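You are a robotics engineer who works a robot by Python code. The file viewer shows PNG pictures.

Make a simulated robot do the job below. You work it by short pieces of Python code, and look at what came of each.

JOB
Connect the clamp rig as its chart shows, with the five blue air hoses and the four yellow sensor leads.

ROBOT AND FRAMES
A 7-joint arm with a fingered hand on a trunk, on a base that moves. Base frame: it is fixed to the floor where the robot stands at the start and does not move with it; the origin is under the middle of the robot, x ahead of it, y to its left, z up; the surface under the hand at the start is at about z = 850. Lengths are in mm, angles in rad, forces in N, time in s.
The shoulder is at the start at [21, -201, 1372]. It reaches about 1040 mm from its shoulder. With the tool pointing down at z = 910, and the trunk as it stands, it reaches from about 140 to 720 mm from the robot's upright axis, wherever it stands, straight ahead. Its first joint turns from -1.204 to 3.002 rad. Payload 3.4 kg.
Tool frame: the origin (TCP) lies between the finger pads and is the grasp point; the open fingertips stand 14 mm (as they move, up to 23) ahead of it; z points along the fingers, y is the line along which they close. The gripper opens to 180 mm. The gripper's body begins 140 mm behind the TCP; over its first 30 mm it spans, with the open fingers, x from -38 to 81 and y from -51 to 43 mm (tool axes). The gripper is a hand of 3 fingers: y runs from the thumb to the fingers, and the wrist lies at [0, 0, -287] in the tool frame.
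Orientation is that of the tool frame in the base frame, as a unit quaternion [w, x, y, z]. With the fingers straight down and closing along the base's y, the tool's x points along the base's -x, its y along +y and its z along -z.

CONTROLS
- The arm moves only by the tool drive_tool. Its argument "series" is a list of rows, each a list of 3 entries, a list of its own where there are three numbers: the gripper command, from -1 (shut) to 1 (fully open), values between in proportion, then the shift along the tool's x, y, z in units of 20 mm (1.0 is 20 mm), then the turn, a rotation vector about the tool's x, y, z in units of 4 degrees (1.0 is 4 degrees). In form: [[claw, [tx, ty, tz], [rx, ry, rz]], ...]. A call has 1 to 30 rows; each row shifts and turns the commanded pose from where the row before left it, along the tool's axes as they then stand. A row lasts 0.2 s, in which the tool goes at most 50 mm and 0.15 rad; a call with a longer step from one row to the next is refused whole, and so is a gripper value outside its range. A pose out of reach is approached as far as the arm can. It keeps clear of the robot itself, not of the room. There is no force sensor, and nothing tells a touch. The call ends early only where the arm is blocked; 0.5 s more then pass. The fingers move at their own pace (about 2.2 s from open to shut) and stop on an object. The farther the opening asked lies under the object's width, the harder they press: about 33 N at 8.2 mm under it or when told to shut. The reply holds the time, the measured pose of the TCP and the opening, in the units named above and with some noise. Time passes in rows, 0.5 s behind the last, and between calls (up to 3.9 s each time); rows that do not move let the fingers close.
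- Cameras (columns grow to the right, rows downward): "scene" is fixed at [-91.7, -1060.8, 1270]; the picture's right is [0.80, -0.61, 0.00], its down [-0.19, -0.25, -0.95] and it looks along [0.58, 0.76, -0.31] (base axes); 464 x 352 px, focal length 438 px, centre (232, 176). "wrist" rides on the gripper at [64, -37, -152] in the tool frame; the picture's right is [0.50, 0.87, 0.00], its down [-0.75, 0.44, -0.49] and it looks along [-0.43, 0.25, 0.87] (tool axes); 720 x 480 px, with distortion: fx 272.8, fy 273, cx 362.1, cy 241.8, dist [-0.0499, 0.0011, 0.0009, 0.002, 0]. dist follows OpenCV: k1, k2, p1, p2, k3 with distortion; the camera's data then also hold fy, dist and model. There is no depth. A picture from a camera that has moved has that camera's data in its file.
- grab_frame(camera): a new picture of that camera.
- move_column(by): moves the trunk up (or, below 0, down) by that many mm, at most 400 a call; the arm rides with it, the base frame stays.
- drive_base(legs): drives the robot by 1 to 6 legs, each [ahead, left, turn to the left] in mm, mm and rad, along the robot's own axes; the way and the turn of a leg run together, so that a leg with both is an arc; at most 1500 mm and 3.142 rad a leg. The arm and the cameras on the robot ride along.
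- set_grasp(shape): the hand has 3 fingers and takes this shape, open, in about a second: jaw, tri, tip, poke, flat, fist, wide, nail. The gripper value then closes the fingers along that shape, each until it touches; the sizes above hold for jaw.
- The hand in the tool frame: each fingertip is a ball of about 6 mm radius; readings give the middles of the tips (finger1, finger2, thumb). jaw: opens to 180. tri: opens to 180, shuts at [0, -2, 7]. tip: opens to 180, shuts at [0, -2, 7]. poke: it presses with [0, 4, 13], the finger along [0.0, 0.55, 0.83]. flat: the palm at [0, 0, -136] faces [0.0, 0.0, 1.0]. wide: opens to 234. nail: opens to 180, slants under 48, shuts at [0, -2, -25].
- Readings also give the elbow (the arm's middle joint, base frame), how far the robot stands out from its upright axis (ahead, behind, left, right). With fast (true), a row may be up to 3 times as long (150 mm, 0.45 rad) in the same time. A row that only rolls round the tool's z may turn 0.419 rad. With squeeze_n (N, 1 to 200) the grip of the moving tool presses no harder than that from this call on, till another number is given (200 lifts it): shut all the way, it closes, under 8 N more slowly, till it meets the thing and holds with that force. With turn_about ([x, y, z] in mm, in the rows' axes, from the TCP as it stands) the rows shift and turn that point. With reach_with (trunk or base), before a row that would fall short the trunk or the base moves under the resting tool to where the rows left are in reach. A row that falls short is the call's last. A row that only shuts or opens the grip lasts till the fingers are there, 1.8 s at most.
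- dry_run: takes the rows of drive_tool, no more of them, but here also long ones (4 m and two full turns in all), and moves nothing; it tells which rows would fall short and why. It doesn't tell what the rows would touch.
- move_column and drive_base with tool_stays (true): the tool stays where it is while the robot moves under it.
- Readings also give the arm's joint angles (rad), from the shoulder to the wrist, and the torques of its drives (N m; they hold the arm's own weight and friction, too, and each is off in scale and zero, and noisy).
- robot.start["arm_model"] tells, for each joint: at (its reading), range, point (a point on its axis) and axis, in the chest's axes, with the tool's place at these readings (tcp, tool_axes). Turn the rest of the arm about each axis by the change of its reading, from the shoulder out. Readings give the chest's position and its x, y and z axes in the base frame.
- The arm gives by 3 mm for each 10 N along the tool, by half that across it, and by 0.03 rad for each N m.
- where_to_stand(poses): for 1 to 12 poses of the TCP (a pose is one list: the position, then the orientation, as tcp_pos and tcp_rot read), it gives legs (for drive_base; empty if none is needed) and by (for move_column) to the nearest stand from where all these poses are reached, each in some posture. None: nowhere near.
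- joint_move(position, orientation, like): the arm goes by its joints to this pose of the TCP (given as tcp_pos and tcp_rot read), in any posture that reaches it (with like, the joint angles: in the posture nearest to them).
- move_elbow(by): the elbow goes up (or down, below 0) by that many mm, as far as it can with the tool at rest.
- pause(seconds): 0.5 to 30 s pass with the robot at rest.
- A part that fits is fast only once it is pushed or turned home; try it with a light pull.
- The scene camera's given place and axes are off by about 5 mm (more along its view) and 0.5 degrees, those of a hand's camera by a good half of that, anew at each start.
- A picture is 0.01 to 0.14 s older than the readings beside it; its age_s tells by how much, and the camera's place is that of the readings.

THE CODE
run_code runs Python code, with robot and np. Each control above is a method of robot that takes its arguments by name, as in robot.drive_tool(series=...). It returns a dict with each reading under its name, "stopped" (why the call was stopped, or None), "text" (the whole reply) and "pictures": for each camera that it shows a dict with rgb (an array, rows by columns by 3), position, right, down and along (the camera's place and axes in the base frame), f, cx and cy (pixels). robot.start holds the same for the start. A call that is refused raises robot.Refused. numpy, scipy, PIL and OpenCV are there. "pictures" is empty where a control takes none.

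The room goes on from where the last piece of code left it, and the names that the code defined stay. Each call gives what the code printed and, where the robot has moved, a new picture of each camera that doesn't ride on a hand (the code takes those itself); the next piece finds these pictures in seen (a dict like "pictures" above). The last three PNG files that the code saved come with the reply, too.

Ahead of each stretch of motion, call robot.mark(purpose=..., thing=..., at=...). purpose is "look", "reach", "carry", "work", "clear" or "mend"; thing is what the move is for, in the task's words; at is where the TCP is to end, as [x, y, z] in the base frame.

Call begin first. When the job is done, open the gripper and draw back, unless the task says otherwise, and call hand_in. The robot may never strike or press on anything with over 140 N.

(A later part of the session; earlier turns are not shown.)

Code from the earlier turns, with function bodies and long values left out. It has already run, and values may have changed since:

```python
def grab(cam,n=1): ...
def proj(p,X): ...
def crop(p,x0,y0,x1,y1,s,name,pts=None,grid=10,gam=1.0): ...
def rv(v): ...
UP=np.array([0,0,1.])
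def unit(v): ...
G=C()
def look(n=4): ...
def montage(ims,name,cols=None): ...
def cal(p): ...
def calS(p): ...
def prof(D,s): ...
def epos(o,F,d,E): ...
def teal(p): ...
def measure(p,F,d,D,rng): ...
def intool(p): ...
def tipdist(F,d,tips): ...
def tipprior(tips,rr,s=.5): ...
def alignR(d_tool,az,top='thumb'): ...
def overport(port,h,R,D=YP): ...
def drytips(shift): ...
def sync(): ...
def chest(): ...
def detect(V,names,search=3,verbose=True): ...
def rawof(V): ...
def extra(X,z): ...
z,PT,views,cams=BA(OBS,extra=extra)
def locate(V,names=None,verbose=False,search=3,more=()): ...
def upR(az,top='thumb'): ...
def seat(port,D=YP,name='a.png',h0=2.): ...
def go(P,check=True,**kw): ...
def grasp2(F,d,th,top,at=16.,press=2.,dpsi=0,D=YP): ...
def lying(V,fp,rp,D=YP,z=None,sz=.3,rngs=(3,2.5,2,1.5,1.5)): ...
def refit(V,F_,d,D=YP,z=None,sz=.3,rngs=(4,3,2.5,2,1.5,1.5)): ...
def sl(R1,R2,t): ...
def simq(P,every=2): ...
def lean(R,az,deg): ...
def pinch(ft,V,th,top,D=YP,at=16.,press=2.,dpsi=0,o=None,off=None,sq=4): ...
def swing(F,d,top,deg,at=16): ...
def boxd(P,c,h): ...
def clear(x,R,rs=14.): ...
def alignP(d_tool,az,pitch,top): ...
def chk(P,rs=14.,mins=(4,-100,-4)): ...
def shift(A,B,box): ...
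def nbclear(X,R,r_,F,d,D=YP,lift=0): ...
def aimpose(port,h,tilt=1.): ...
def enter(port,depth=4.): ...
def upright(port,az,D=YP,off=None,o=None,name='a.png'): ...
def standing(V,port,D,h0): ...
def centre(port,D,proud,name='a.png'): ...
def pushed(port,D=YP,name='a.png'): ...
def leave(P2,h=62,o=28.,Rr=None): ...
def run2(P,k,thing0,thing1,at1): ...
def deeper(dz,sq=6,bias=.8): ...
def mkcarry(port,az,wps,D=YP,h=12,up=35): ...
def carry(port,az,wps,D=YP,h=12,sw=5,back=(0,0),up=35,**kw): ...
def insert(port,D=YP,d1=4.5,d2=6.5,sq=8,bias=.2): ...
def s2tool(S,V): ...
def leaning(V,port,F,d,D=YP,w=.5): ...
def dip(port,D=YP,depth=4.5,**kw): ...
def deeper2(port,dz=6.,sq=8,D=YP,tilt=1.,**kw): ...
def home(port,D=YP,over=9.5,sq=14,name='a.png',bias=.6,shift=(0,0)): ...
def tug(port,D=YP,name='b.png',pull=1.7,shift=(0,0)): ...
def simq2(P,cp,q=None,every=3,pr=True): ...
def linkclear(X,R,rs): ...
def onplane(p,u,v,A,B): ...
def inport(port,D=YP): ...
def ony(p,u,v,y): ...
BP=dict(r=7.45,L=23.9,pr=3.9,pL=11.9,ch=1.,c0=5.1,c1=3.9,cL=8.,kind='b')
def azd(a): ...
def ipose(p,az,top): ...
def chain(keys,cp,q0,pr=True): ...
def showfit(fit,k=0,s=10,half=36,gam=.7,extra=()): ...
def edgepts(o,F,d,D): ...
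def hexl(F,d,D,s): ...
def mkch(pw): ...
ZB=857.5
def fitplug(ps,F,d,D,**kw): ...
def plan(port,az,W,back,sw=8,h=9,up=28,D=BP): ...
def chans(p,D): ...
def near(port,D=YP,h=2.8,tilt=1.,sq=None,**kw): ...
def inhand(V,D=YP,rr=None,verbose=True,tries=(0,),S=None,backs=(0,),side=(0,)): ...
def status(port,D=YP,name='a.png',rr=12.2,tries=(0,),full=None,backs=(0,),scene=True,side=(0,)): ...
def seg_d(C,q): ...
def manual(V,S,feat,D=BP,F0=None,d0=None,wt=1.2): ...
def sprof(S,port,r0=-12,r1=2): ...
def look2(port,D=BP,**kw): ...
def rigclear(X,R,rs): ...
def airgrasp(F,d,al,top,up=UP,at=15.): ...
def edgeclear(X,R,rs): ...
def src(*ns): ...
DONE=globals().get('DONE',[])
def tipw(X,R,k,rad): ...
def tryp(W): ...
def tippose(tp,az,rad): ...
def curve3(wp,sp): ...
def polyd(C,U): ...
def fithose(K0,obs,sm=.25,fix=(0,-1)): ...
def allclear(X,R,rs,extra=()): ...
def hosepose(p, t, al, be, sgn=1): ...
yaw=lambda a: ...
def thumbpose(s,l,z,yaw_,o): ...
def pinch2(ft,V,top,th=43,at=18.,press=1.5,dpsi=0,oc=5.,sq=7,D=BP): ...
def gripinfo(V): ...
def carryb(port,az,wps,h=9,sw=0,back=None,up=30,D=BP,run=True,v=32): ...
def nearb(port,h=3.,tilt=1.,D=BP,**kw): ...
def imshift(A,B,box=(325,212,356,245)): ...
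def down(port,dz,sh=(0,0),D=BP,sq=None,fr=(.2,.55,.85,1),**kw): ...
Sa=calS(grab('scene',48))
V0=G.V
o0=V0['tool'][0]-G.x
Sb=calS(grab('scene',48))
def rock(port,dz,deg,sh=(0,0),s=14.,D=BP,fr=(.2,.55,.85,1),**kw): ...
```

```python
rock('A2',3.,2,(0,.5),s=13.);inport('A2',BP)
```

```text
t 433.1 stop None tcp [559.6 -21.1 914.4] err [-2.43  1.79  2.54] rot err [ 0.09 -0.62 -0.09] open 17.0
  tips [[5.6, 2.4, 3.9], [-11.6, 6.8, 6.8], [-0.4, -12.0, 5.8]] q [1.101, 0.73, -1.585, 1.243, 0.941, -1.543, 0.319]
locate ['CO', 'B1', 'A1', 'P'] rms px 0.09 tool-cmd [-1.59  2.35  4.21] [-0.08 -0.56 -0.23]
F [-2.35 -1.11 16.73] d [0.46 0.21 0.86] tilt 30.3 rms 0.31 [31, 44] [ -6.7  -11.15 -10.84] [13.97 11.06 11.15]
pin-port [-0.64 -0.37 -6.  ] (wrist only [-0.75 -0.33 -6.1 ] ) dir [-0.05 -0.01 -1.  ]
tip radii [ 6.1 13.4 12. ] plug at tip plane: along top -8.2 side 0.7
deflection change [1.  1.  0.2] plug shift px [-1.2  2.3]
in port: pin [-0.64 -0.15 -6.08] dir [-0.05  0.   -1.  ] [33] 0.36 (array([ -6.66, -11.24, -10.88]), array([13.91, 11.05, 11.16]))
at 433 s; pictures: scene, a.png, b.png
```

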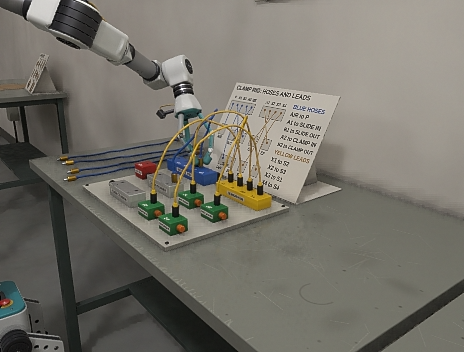

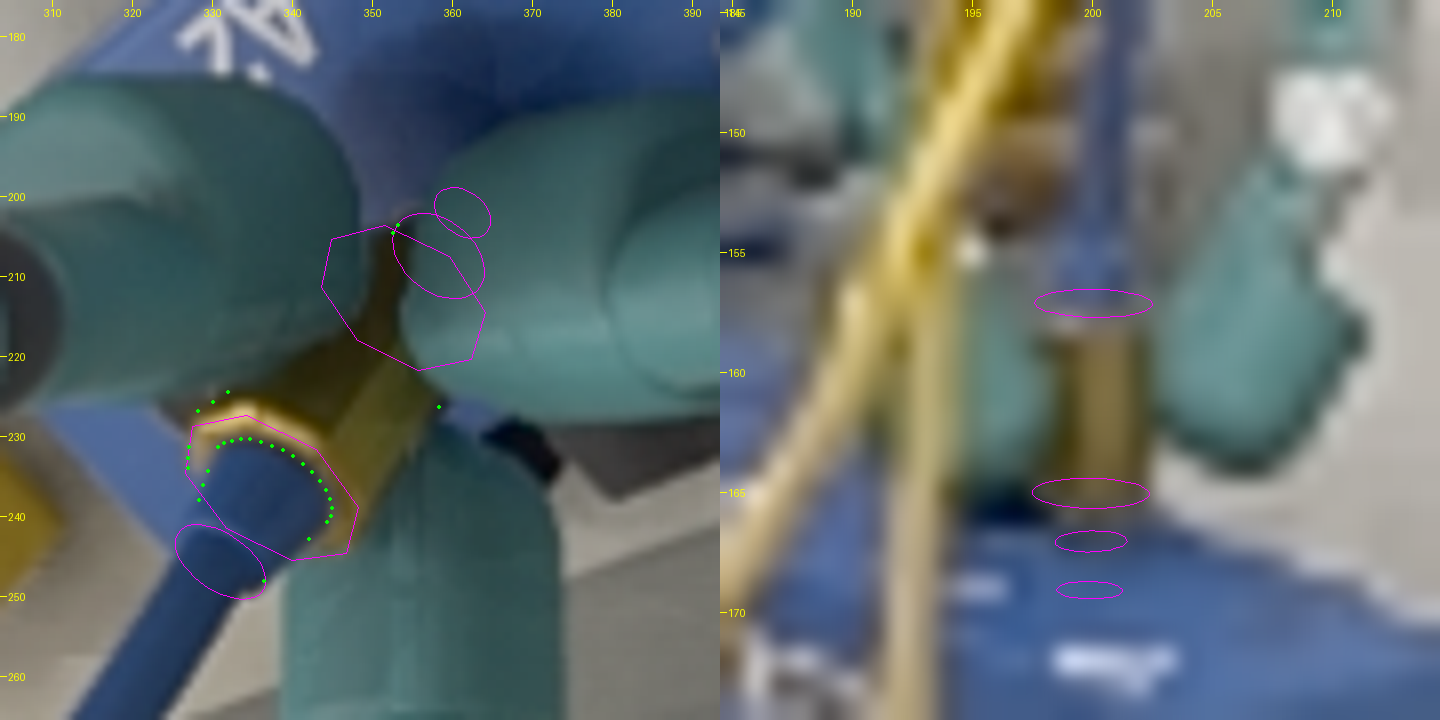

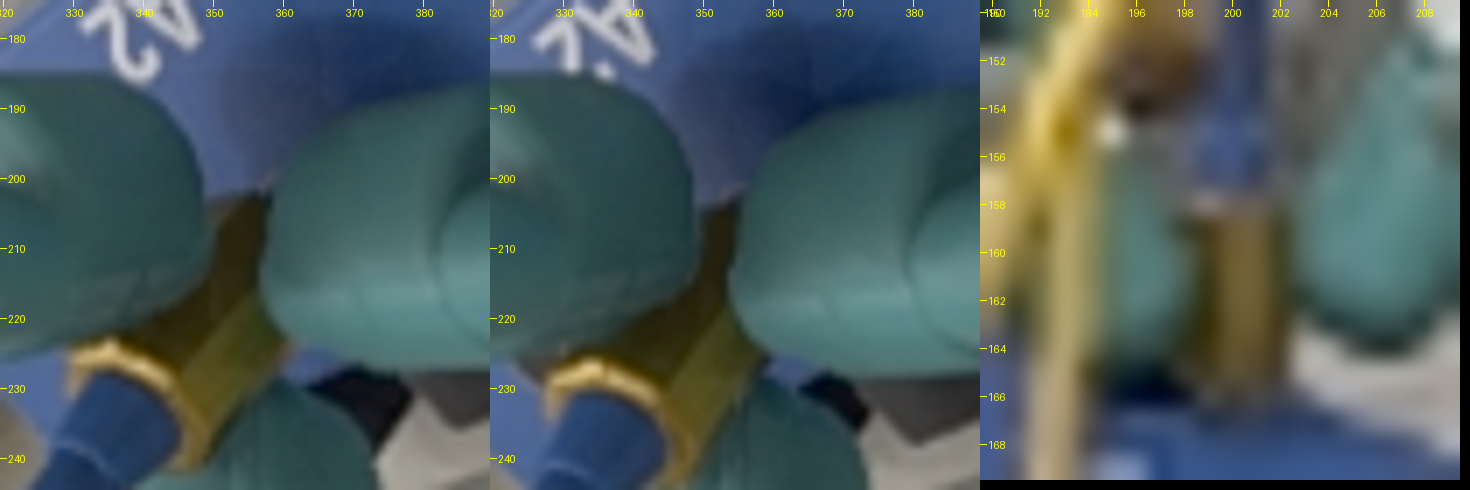

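```python
upright('A2',82,BP,off=np.array([-1.5,1.6,2.6]),o=24.)
```

```text
rows 7 min clearance chart/rig/table [72.67 -5.87 40.63] [0 0 0]
every row is in reach
t 435.2 stop None tcp [558.9 -32.7 925. ] err [-1.35 -0.1   0.58] rot err [ 0.06 -0.73 -0.08] open 21.8
  tips [[8.5, 4.8, 5.0], [-14.4, 8.3, 7.4], [-0.4, -15.7, 6.3]] q [1.054, 0.963, -1.339, 1.276, 1.339, -1.286, -0.063]
locate ['CO', 'B2', 'B1', 'A1', 'P'] rms px 0.08 tool-cmd [-2.26  1.48  1.1 ] [-0.05 -0.61 -0.27]
front-port [-0.3  -0.07  7.16] [ 0.03  0.01 -1.  ] [0.24 0.22 0.91 0.02 0.01] 0.48 [39] tcp-port [-0.76 -0.12 28.62]
at 435 s; pictures: scene, a.png
```

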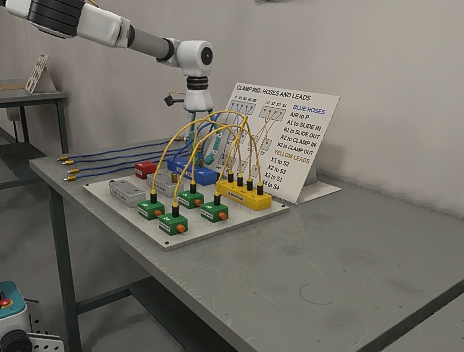

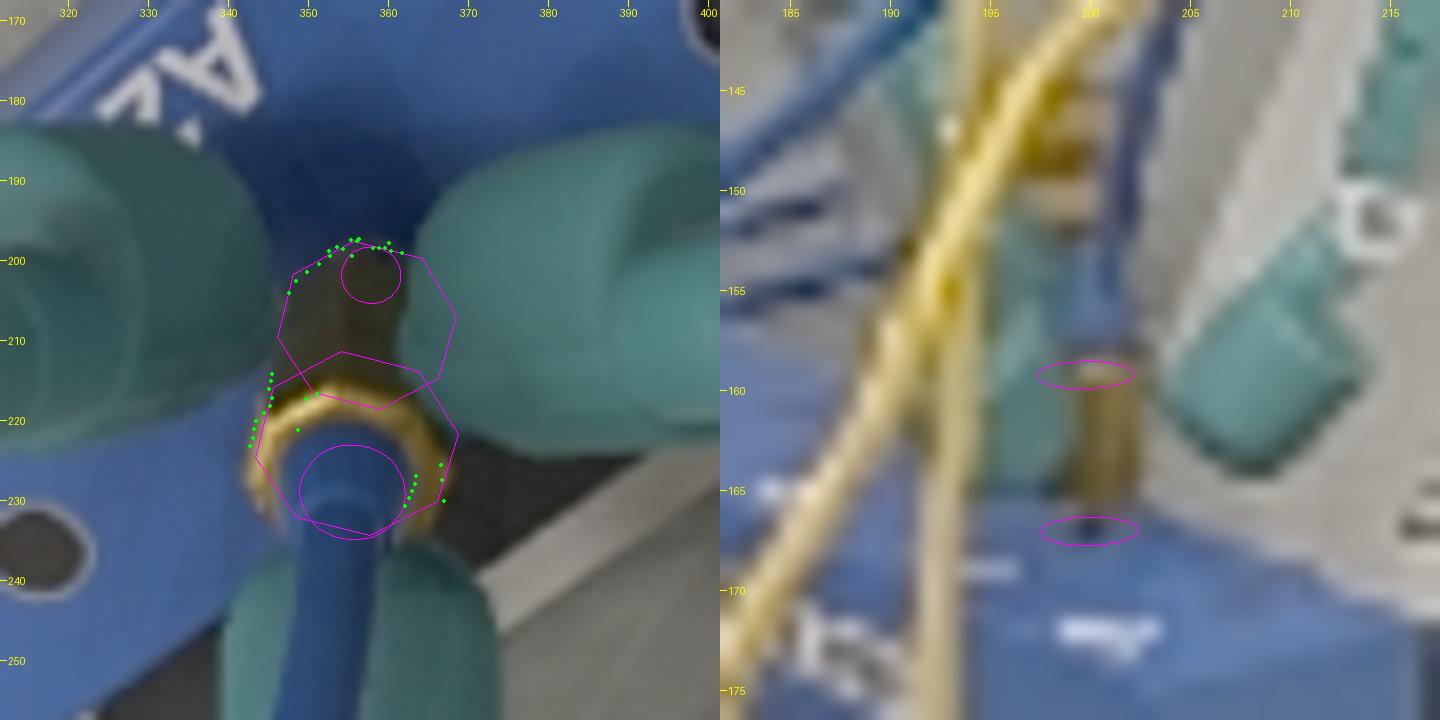

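```python
go([(G.x,G.R,31.)]);V=centre('A2',BP,6.2)
```

```text
t 436.2 stop None tcp [558.2 -32.7 924.7] err [-2.05 -0.1   0.28] rot err [ 0.19 -0.54 -0.08] open 31.8
  tips [[18.7, 11.2, 7.1], [-19.1, 11.1, 7.7], [0.5, -21.2, 7.6]] q [1.054, 0.963, -1.339, 1.274, 1.34, -1.288, -0.066]
locate ['CO', 'B2', 'B1', 'A1', 'P'] rms px 0.08 tool-cmd [-2.26  0.78  1.35] [ 0.03 -0.6  -0.27]
front-port [-0.41 -0.11  9.07] [-0.02  0.08 -1.  ] [0.35 0.3  1.21 0.01 0.  ] 0.41 [88] tcp-port [-0.76 -0.82 28.87]
at 436 s; pictures: scene, a.png
```

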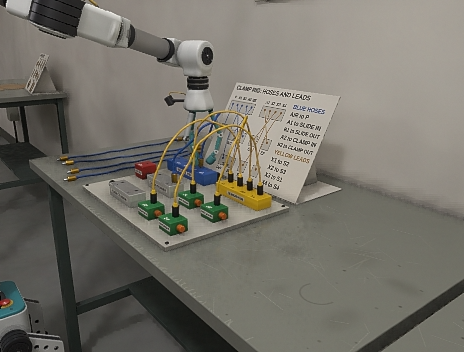

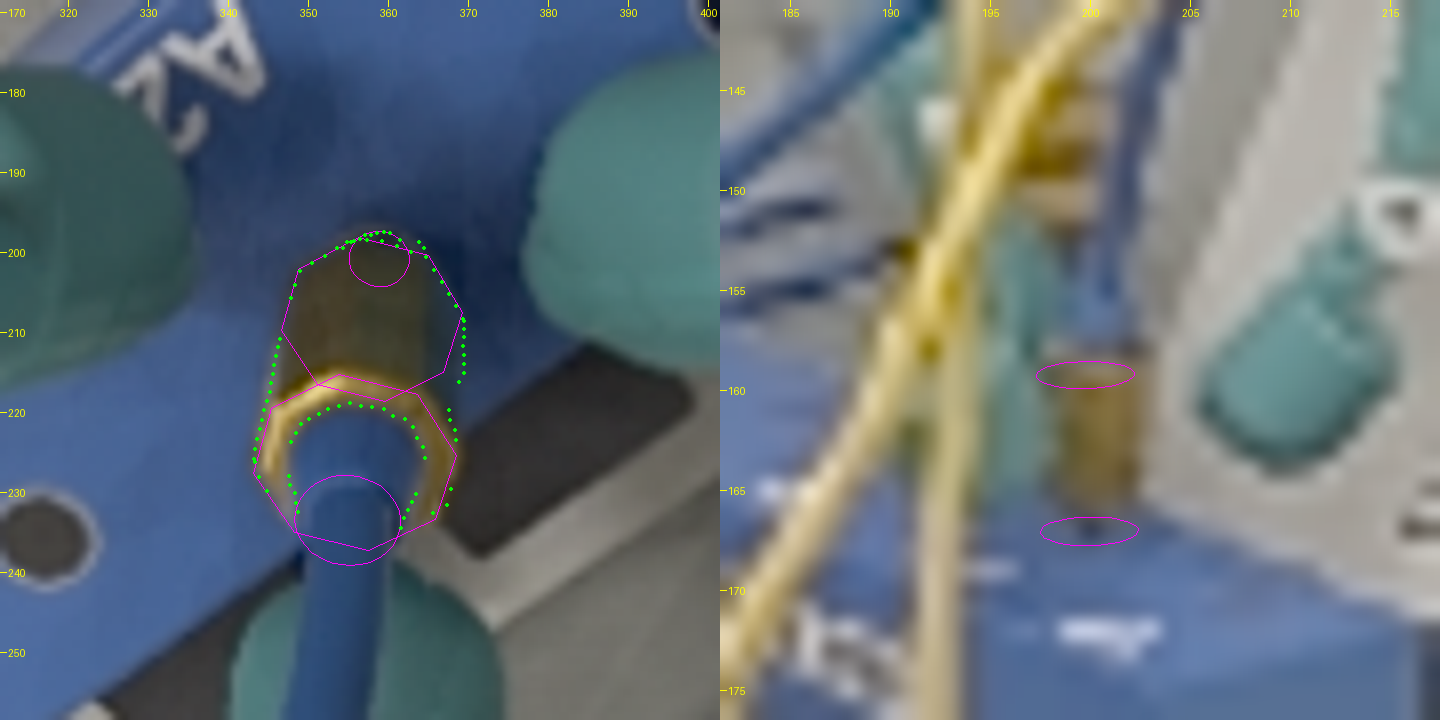

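```python
G.proud=5.8
V=home('A2',BP,over=8.,sq=14,bias=.3,shift=(0,1.2));print(G.last['fingertips'])
```

```text
t 439.0 stop None tcp [558.7 -30.5 920.2] err [-1.96  0.2   9.58] rot err [-0.04 -0.69 -0.24] open 15.3
  tips [[7.6, 4.3, 4.6], [-12.7, 6.3, 5.3], [0.1, -9.3, 5.0]] q [1.052, 0.935, -1.337, 1.229, 1.342, -1.293, -0.082]
locate ['CO', 'B2', 'B1', 'A1', 'P'] rms px 0.10 tool-cmd [-2.15  1.56 10.81] [-0.04 -0.64 -0.42]
tcp-port [-0.24  1.86 24.54] hand sank 4.3 (was proud 5.8), force about 32 N | fit [ 0.26 -0.28  2.36] [-0.17  0.12 -0.98]
[[7.6, 4.3, 4.6], [-12.7, 6.3, 5.3], [0.1, -9.3, 5.0]]
at 439 s; pictures: scene, a.png
```

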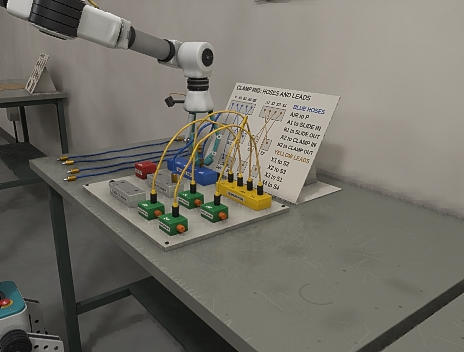

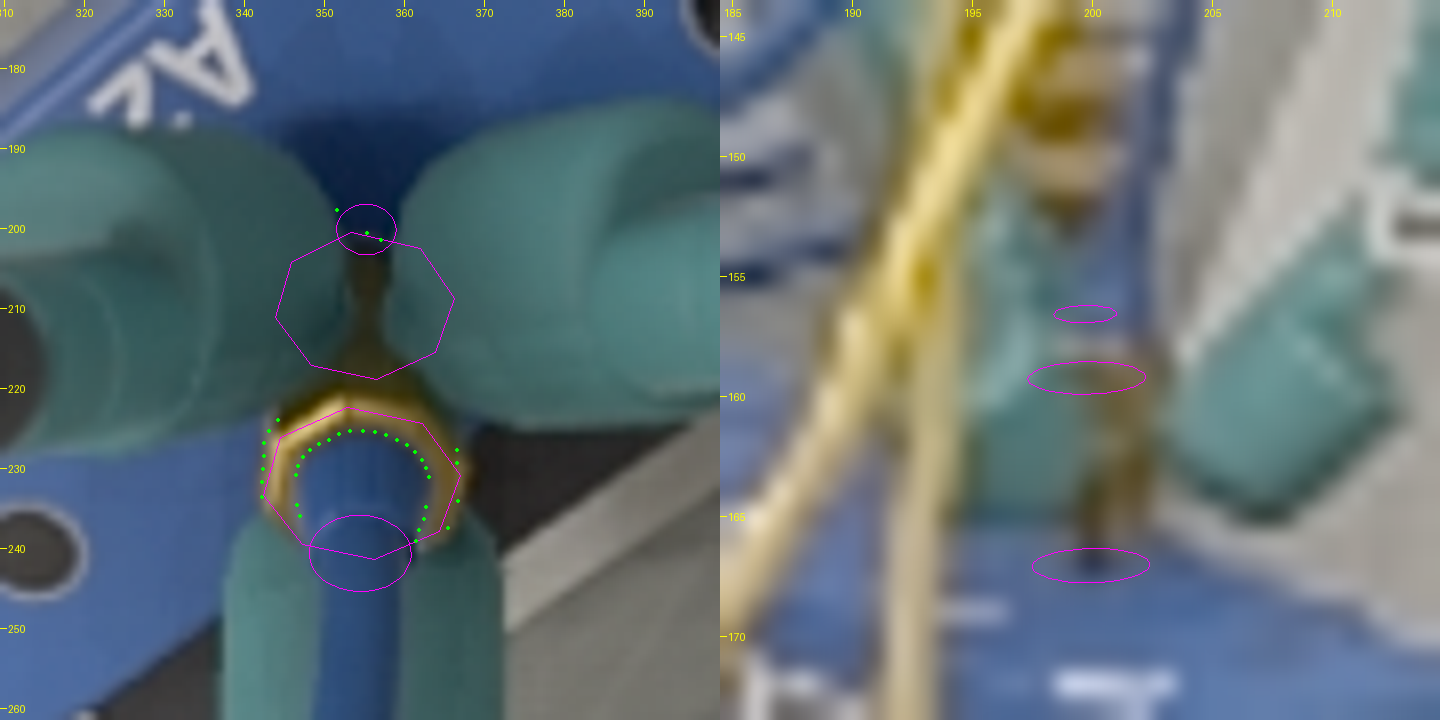

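```python
X=G.x.copy();s=np.array([-3.2,1.2,0])
go([(X+UP*3+s*.4,G.R,0.),(X+UP*4+s*.9,G.R,0.),(X+UP*2+s,G.R,0.),(X+s,G.R,0.)])
V=pushed('A2',BP);print(G.last['fingertips'])
```

```text
t 440.3 stop None tcp [557.2 -30.  917.5] err [-0.26 -0.5   6.88] rot err [ 0.02 -1.01 -0.24] open 15.2
  tips [[8.2, 2.3, 5.3], [-11.2, 8.0, 6.0], [0.1, -9.3, 5.0]] q [1.061, 0.948, -1.367, 1.25, 1.349, -1.274, -0.07]
locate ['CO', 'B2', 'B1', 'A1', 'P'] rms px 0.09 tool-cmd [-0.44  0.56  8.47] [-0.13 -0.86 -0.3 ]
tcp-port [-1.73  2.06 22.2 ] hand sank 6.7 (was proud 5.8), force about 24 N | fit [0.22 0.01 5.7 ] [-0.03  0.   -1.  ]
[[8.2, 2.3, 5.3], [-11.2, 8.0, 6.0], [0.1, -9.3, 5.0]]
at 440 s; pictures: scene, a.png
```

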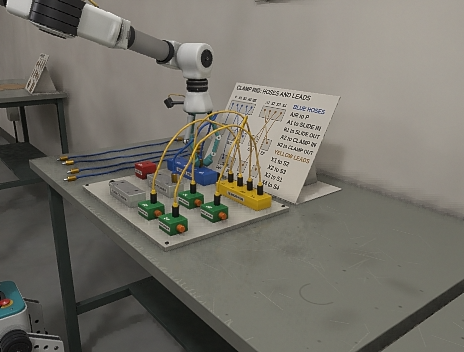

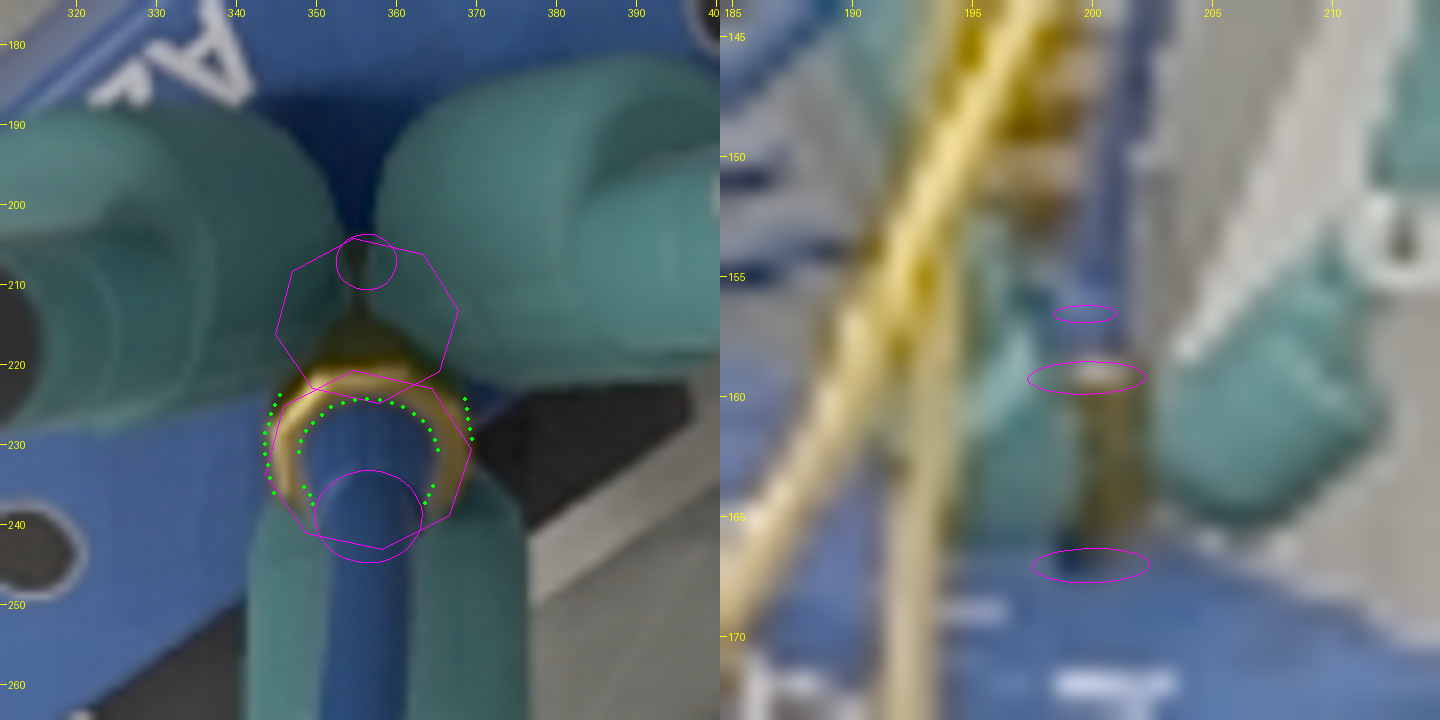

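```python
X=G.x.copy();s=np.array([-1.5,-.2,0])
go([(X+s*.6,G.R,0.),(X+s-UP*1,G.R,0.),(X+s-UP*2.2,G.R,0.)])
V=pushed('A2',BP);print(G.last['fingertips'])
```

```text
t 441.1 stop None tcp [555.7 -29.7 916.2] err [-0.26 -0.    7.78] rot err [ 0.09 -0.92 -0.08] open 15.3
  tips [[6.6, 3.3, 6.0], [-11.9, 8.0, 5.7], [0.1, -9.3, 5.0]] q [1.058, 0.948, -1.367, 1.251, 1.349, -1.269, -0.068]
locate ['CO', 'B2', 'B1', 'A1', 'P'] rms px 0.10 tool-cmd [0.2  1.   7.76] [-0.06 -0.84 -0.25]
tcp-port [-2.59  2.3  19.29] hand sank 9.6 (was proud 5.8), force about 21 N | fit [-0.06 -0.09  2.27] [-0.01  0.01 -1.  ]
[[6.6, 3.3, 6.0], [-11.9, 8.0, 5.7], [0.1, -9.3, 5.0]]
at 441 s; pictures: scene, a.png
```

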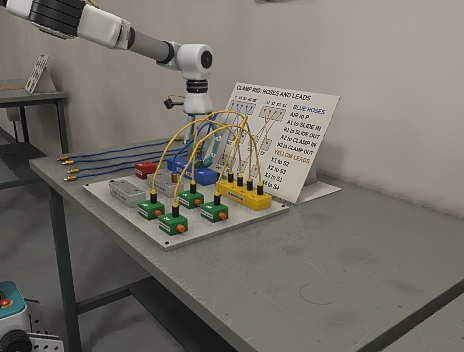

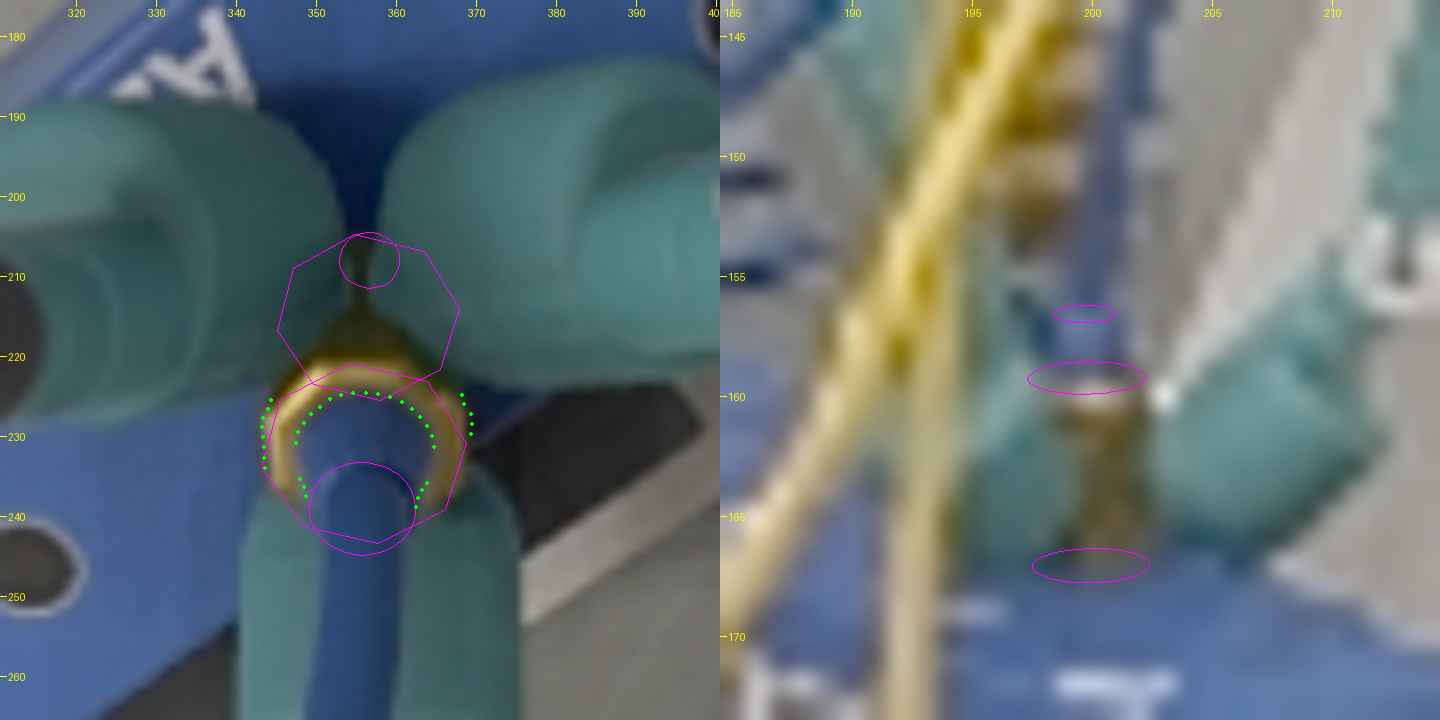

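```python
X=G.x.copy();go([(X-UP*1,G.R,0.),(X-UP*1.8,G.R,0.)]);V=pushed('A2',BP)
tug('A2',BP,pull=1.9,shift=(1.2,0))
```

```text
t 441.5 stop None tcp [556.4 -30.2 914.8] err [ 0.44 -0.5   8.18] rot err [ 0.09 -0.92 -0.08] open 15.3
  tips [[7.4, 3.9, 4.3], [-11.9, 8.0, 5.7], [0.1, -9.3, 5.0]] q [1.056, 0.946, -1.367, 1.248, 1.349, -1.267, -0.07]
locate ['CO', 'B2', 'B1', 'A1', 'P'] rms px 0.09 tool-cmd [0.25 1.1  8.56] [-0.05 -0.8  -0.25]
tcp-port [-2.54  2.4  18.28] hand sank 10.6 (was proud 5.8), force about 24 N | fit [-0.09 -0.01  3.23] [ 0.01 -0.01 -1.  ]
t 442.4 stop None tcp [555.5 -31.4 916.1] err [-1.66 -1.7  -1.38] rot err [ 0.19 -0.57  0.02] open 14.2
  tips [[7.0, 4.6, 5.7], [-12.6, 7.9, 6.2], [0.0, -10.1, 6.4]] q [1.058, 0.953, -1.363, 1.262, 1.349, -1.278, -0.065]
locate ['CO', 'B2', 'B1', 'A1', 'P'] rms px 0.08 tool-cmd [-1.49  1.02 -0.59] [ 0.06 -0.43 -0.15]
tcp-port [-3.08  2.32 19.99] hand sank 8.9 (was proud 5.8), force about -6 N | fit [-0.14 -0.08  3.05] [ 0.01  0.   -1.  ]
rose by 1.7 under the pull
at 442 s; pictures: scene, a.png, b.png
```

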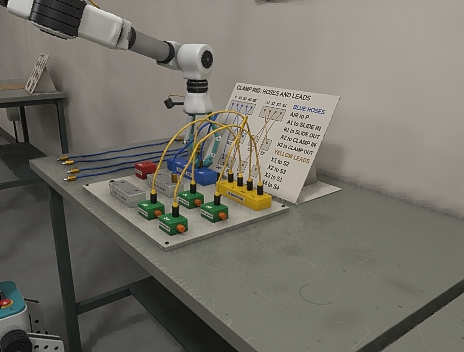

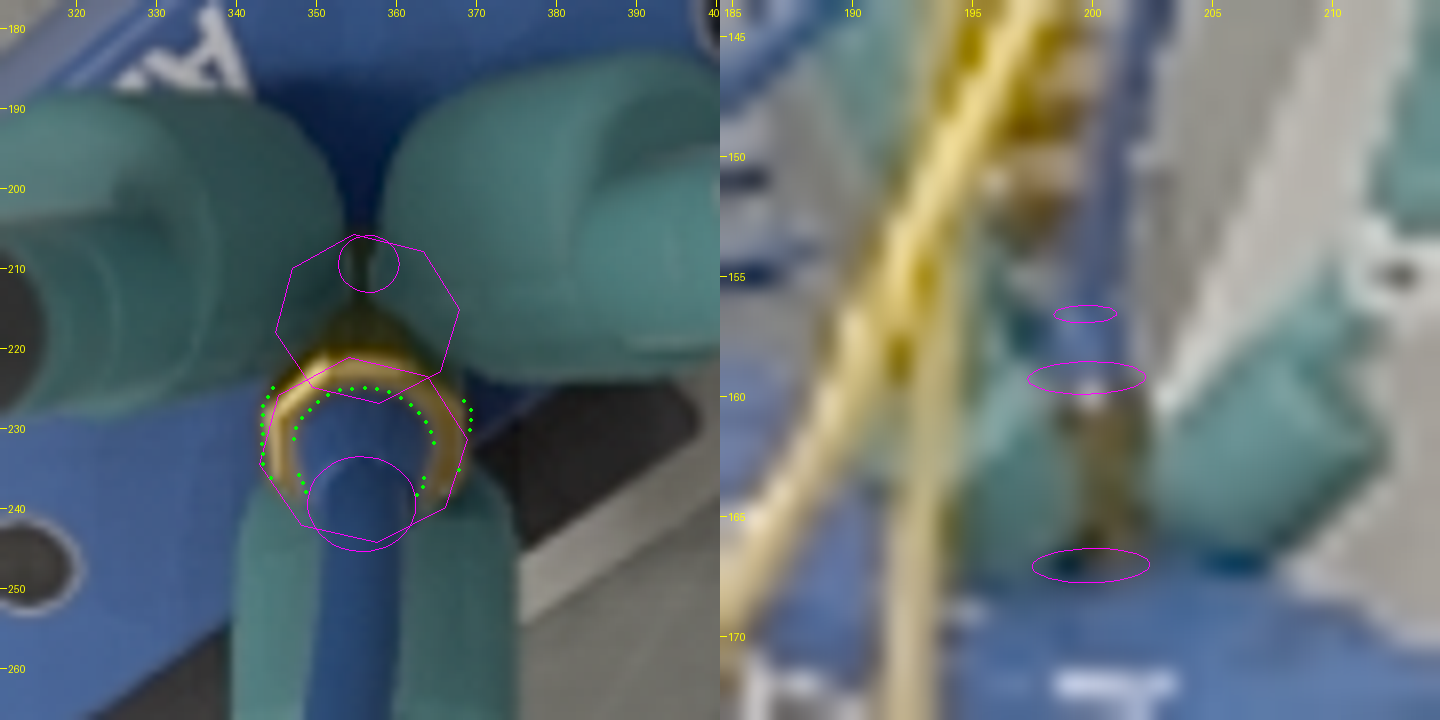

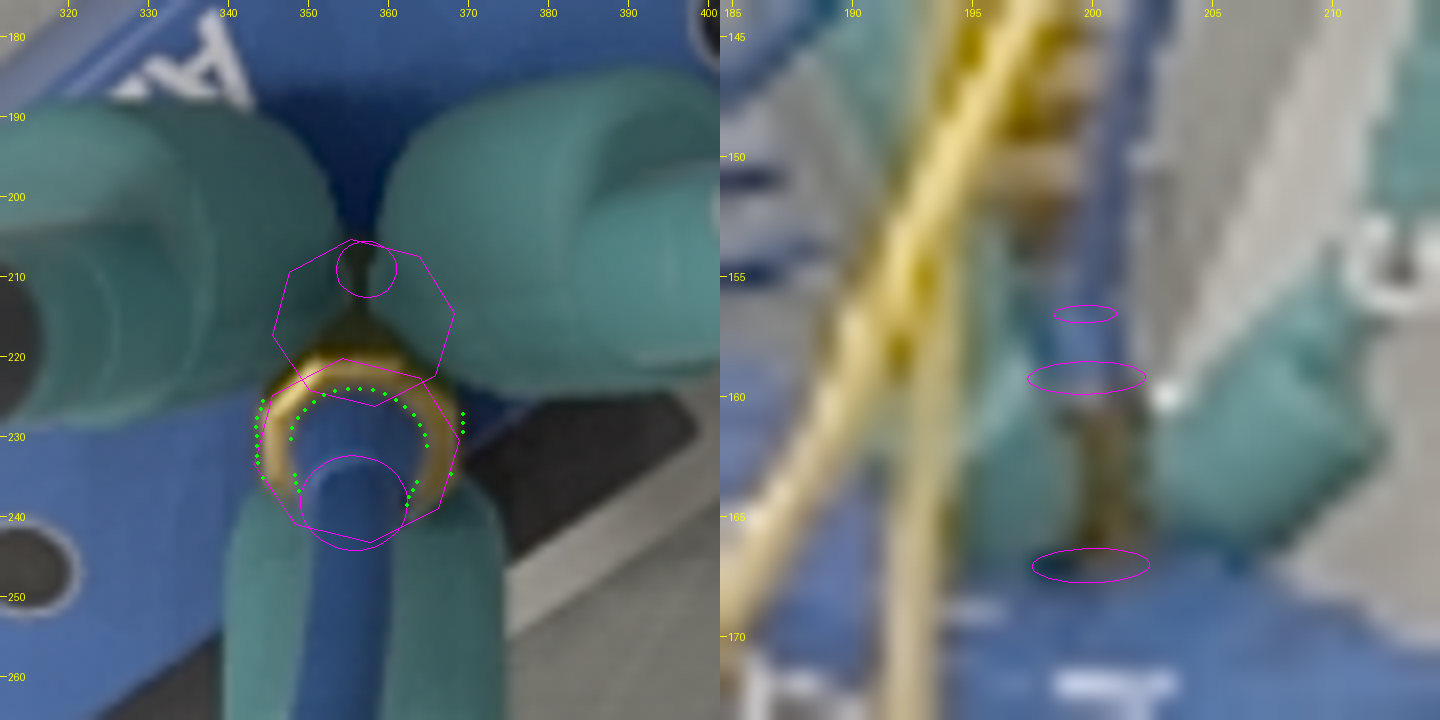

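```python
V=G.V;crop(V,0,0,720,480,2,'a.png',grid=50)
S=calS(grab('scene',24));crop(S,140,70,270,200,8,'b.png',grid=10)
```

```text
at 442 s; pictures: a.png, b.png
```

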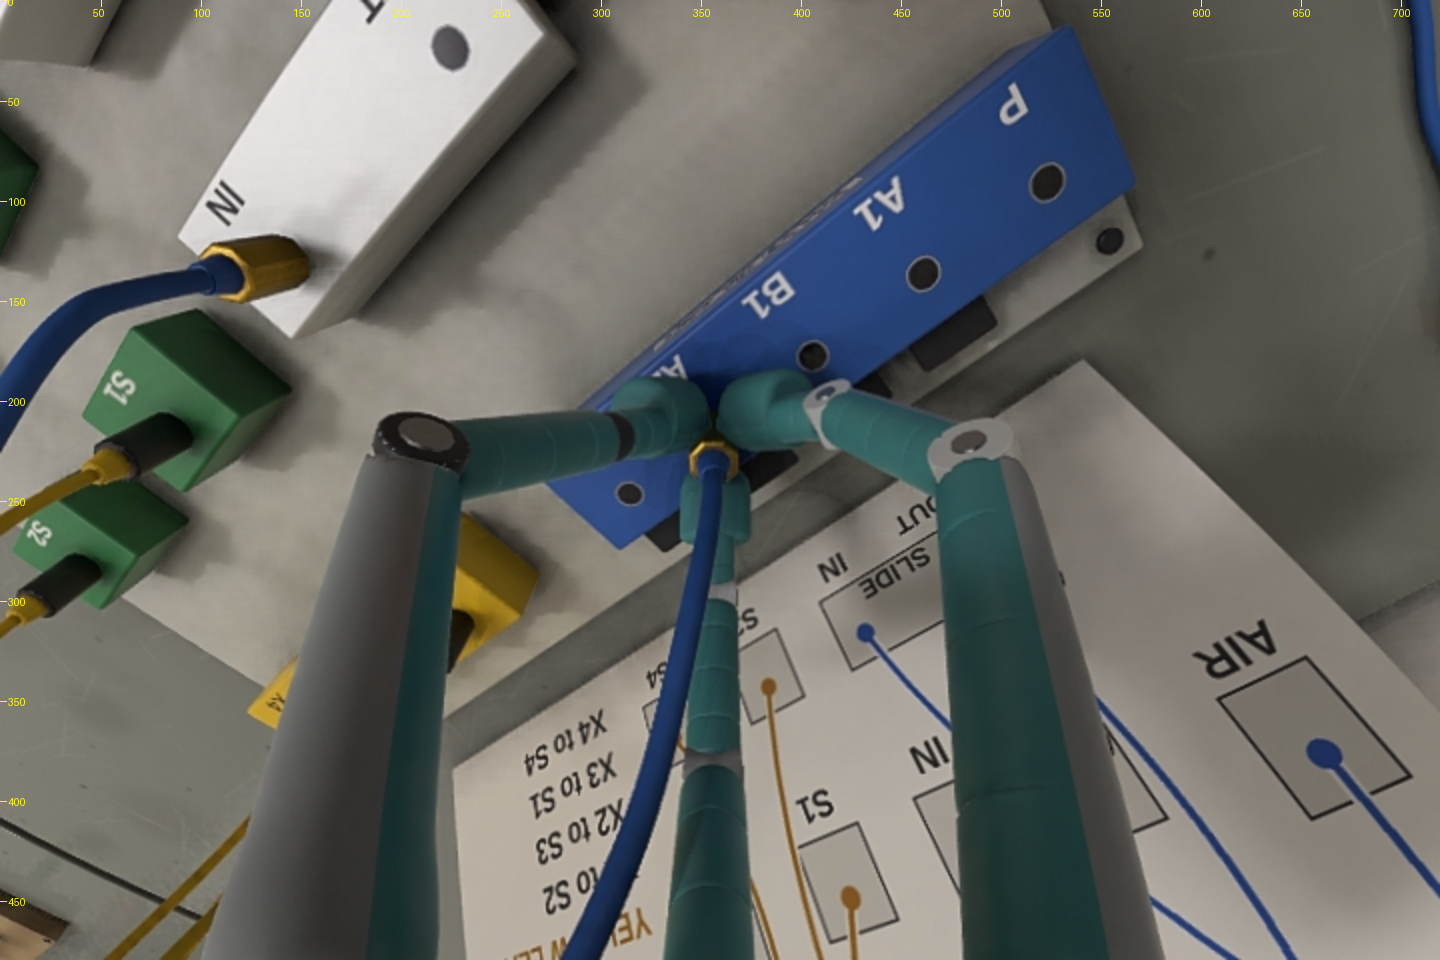

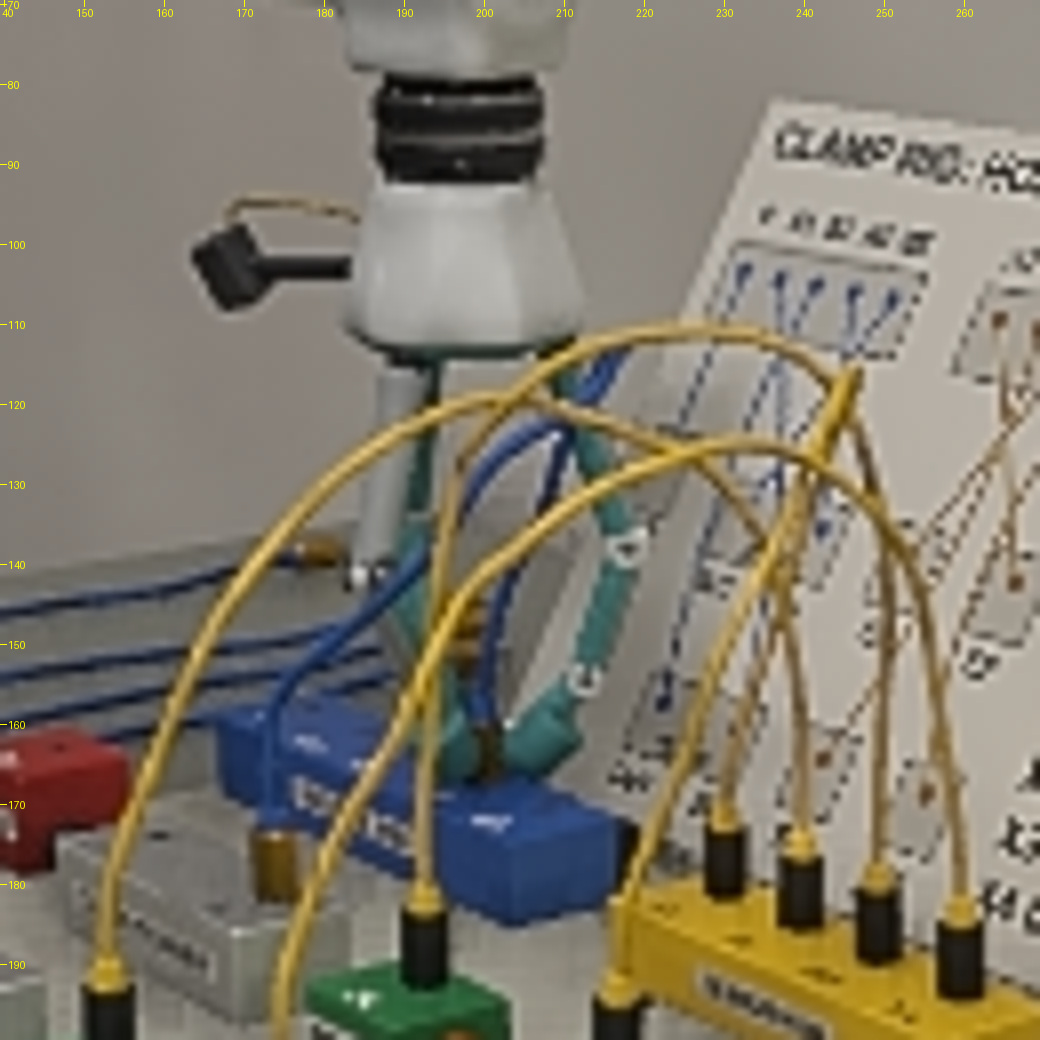

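```python
NEAR=dict(h2=((249,218),164),h3=((279,288),164),h4=((296,393),154),h5=((296,454),168))
def hoverpose(F,az,top,h=24):
    Xg,Rg=grasp2(np.r_[F[:2],ZB],azd(az),43,top,18,1.5,0,BP);return Xg+UP*h,Rg
Xh,Rh=hoverpose(*NEAR['h2'],'thumb');print(Xh,allclear(Xh-UP*24,Rh,21).round())
R0=G.R.copy()
P=leave([((548,15,985),R0),((500,95,1000),sl(R0,Rh,.15)),((360,185,965),sl(R0,Rh,.75)),(Xh+[14,-4,25],Rh),(Xh,Rh)],h=42,o=31.)
print(chk(P,22));simq(P,3);print([x.round() for x,_,_ in P[:9]])
```

```text
[266.76 212.91 889.76] [198. 148. 120. 135. 173. 310.  27. 296.]
rows 16 min clearance chart/rig/table [74.39  5.91 20.04] [ 0  0 15]
every row is in reach
True
0 [ 1.06  0.93 -1.36  1.21  1.36 -1.29 -0.1 ] 0.0 0.0 [ 208.  -31. 1314.] [ 560.  -30. 1204.]
3 [ 1.13  0.99 -1.35  1.33  1.38 -1.37 -0.04] 0.0 0.0 [ 200.  -46. 1336.] [ 559.  -22. 1256.]
6 [ 1.16  0.99 -1.37  1.64  1.41 -1.53  0.33] 0.0 0.0 [ 202.  -46. 1343.] [ 541.   86. 1285.]
9 [ 1.17  0.92 -1.42  1.67  1.61 -1.68  0.66] 0.0 0.0 [ 222.  -28. 1334.] [ 540.  140. 1253.]
12 [ 1.1   0.9  -1.49  1.66  1.82 -1.69  0.91] 0.0 0.0 [ 220.  -22. 1314.] [ 513.  155. 1178.]
15 [ 0.98  0.88 -1.56  1.62  1.86 -1.59  0.97] 0.0 0.0 [ 208.  -16. 1281.] [ 469.  155. 1086.]
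[array([557., -30., 916.]), array([557., -30., 916.]), array([557., -30., 939.]), array([556., -22., 969.]), array([547.,  18., 986.]), array([531.,  53., 995.]), array([ 508.,   86., 1000.]), array([484., 110., 999.]), array([458., 132., 995.])]
at 442 s; pictures: scene
```

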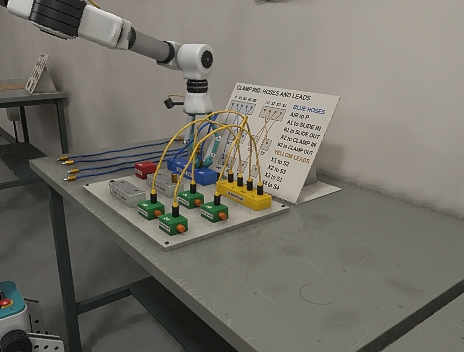

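```python
robot.mark(purpose='clear',thing='first blue air hose at A2',at=P[5][0].tolist());go(P[:6],squeeze_n=7)
VA=locate(cal(look(6)));crop(VA,0,0,720,480,2,'a.png',grid=50);DONE.append('A2')
G.thing='second blue air hose'
robot.mark(purpose='reach',thing='near plug of the second blue air hose',at=(Xh-UP*24).tolist());go([(x,R_,31.) for x,R_,o in P[6:]])
V=locate(cal(look(6)));crop(V,0,0,720,480,2,'c.png',grid=50)
SA=calS(grab('scene',32));crop(SA,140,90,270,200,10,'b.png',grid=10)
```

```text
t 445.0 stop None tcp [528.8  53.2 995.6] err [-2.03  0.28  1.05] rot err [-0.18 -0.59  0.03] open 31.5
  tips [[17.9, 9.8, 6.8], [-18.8, 11.6, 6.7], [-0.3, -22.0, 6.9]] q [1.143, 1.012, -1.351, 1.599, 1.363, -1.48, 0.239]
locate ['SI', 'CO', 'B2', 'B1'] rms px 0.06 tool-cmd [-3.2   1.79  2.6 ] [-0.21 -0.67 -0.04]
t 447.6 stop None tcp [264.5 214.6 886.5] err [-2.26  1.69 -3.26] rot err [ 0.1  -0.58 -0.3 ] open 31.5
  tips [[19.0, 9.7, 7.2], [-18.8, 11.6, 6.7], [-0.3, -22.0, 6.9]] q [0.883, 0.878, -1.435, 1.642, 1.798, -1.628, 0.998]
locate [] rms px 0.00 tool-cmd [-2.6   0.92 -3.3 ] [ 0.09 -0.61 -0.15]
at 448 s; pictures: scene, a.png, c.png, b.png
```

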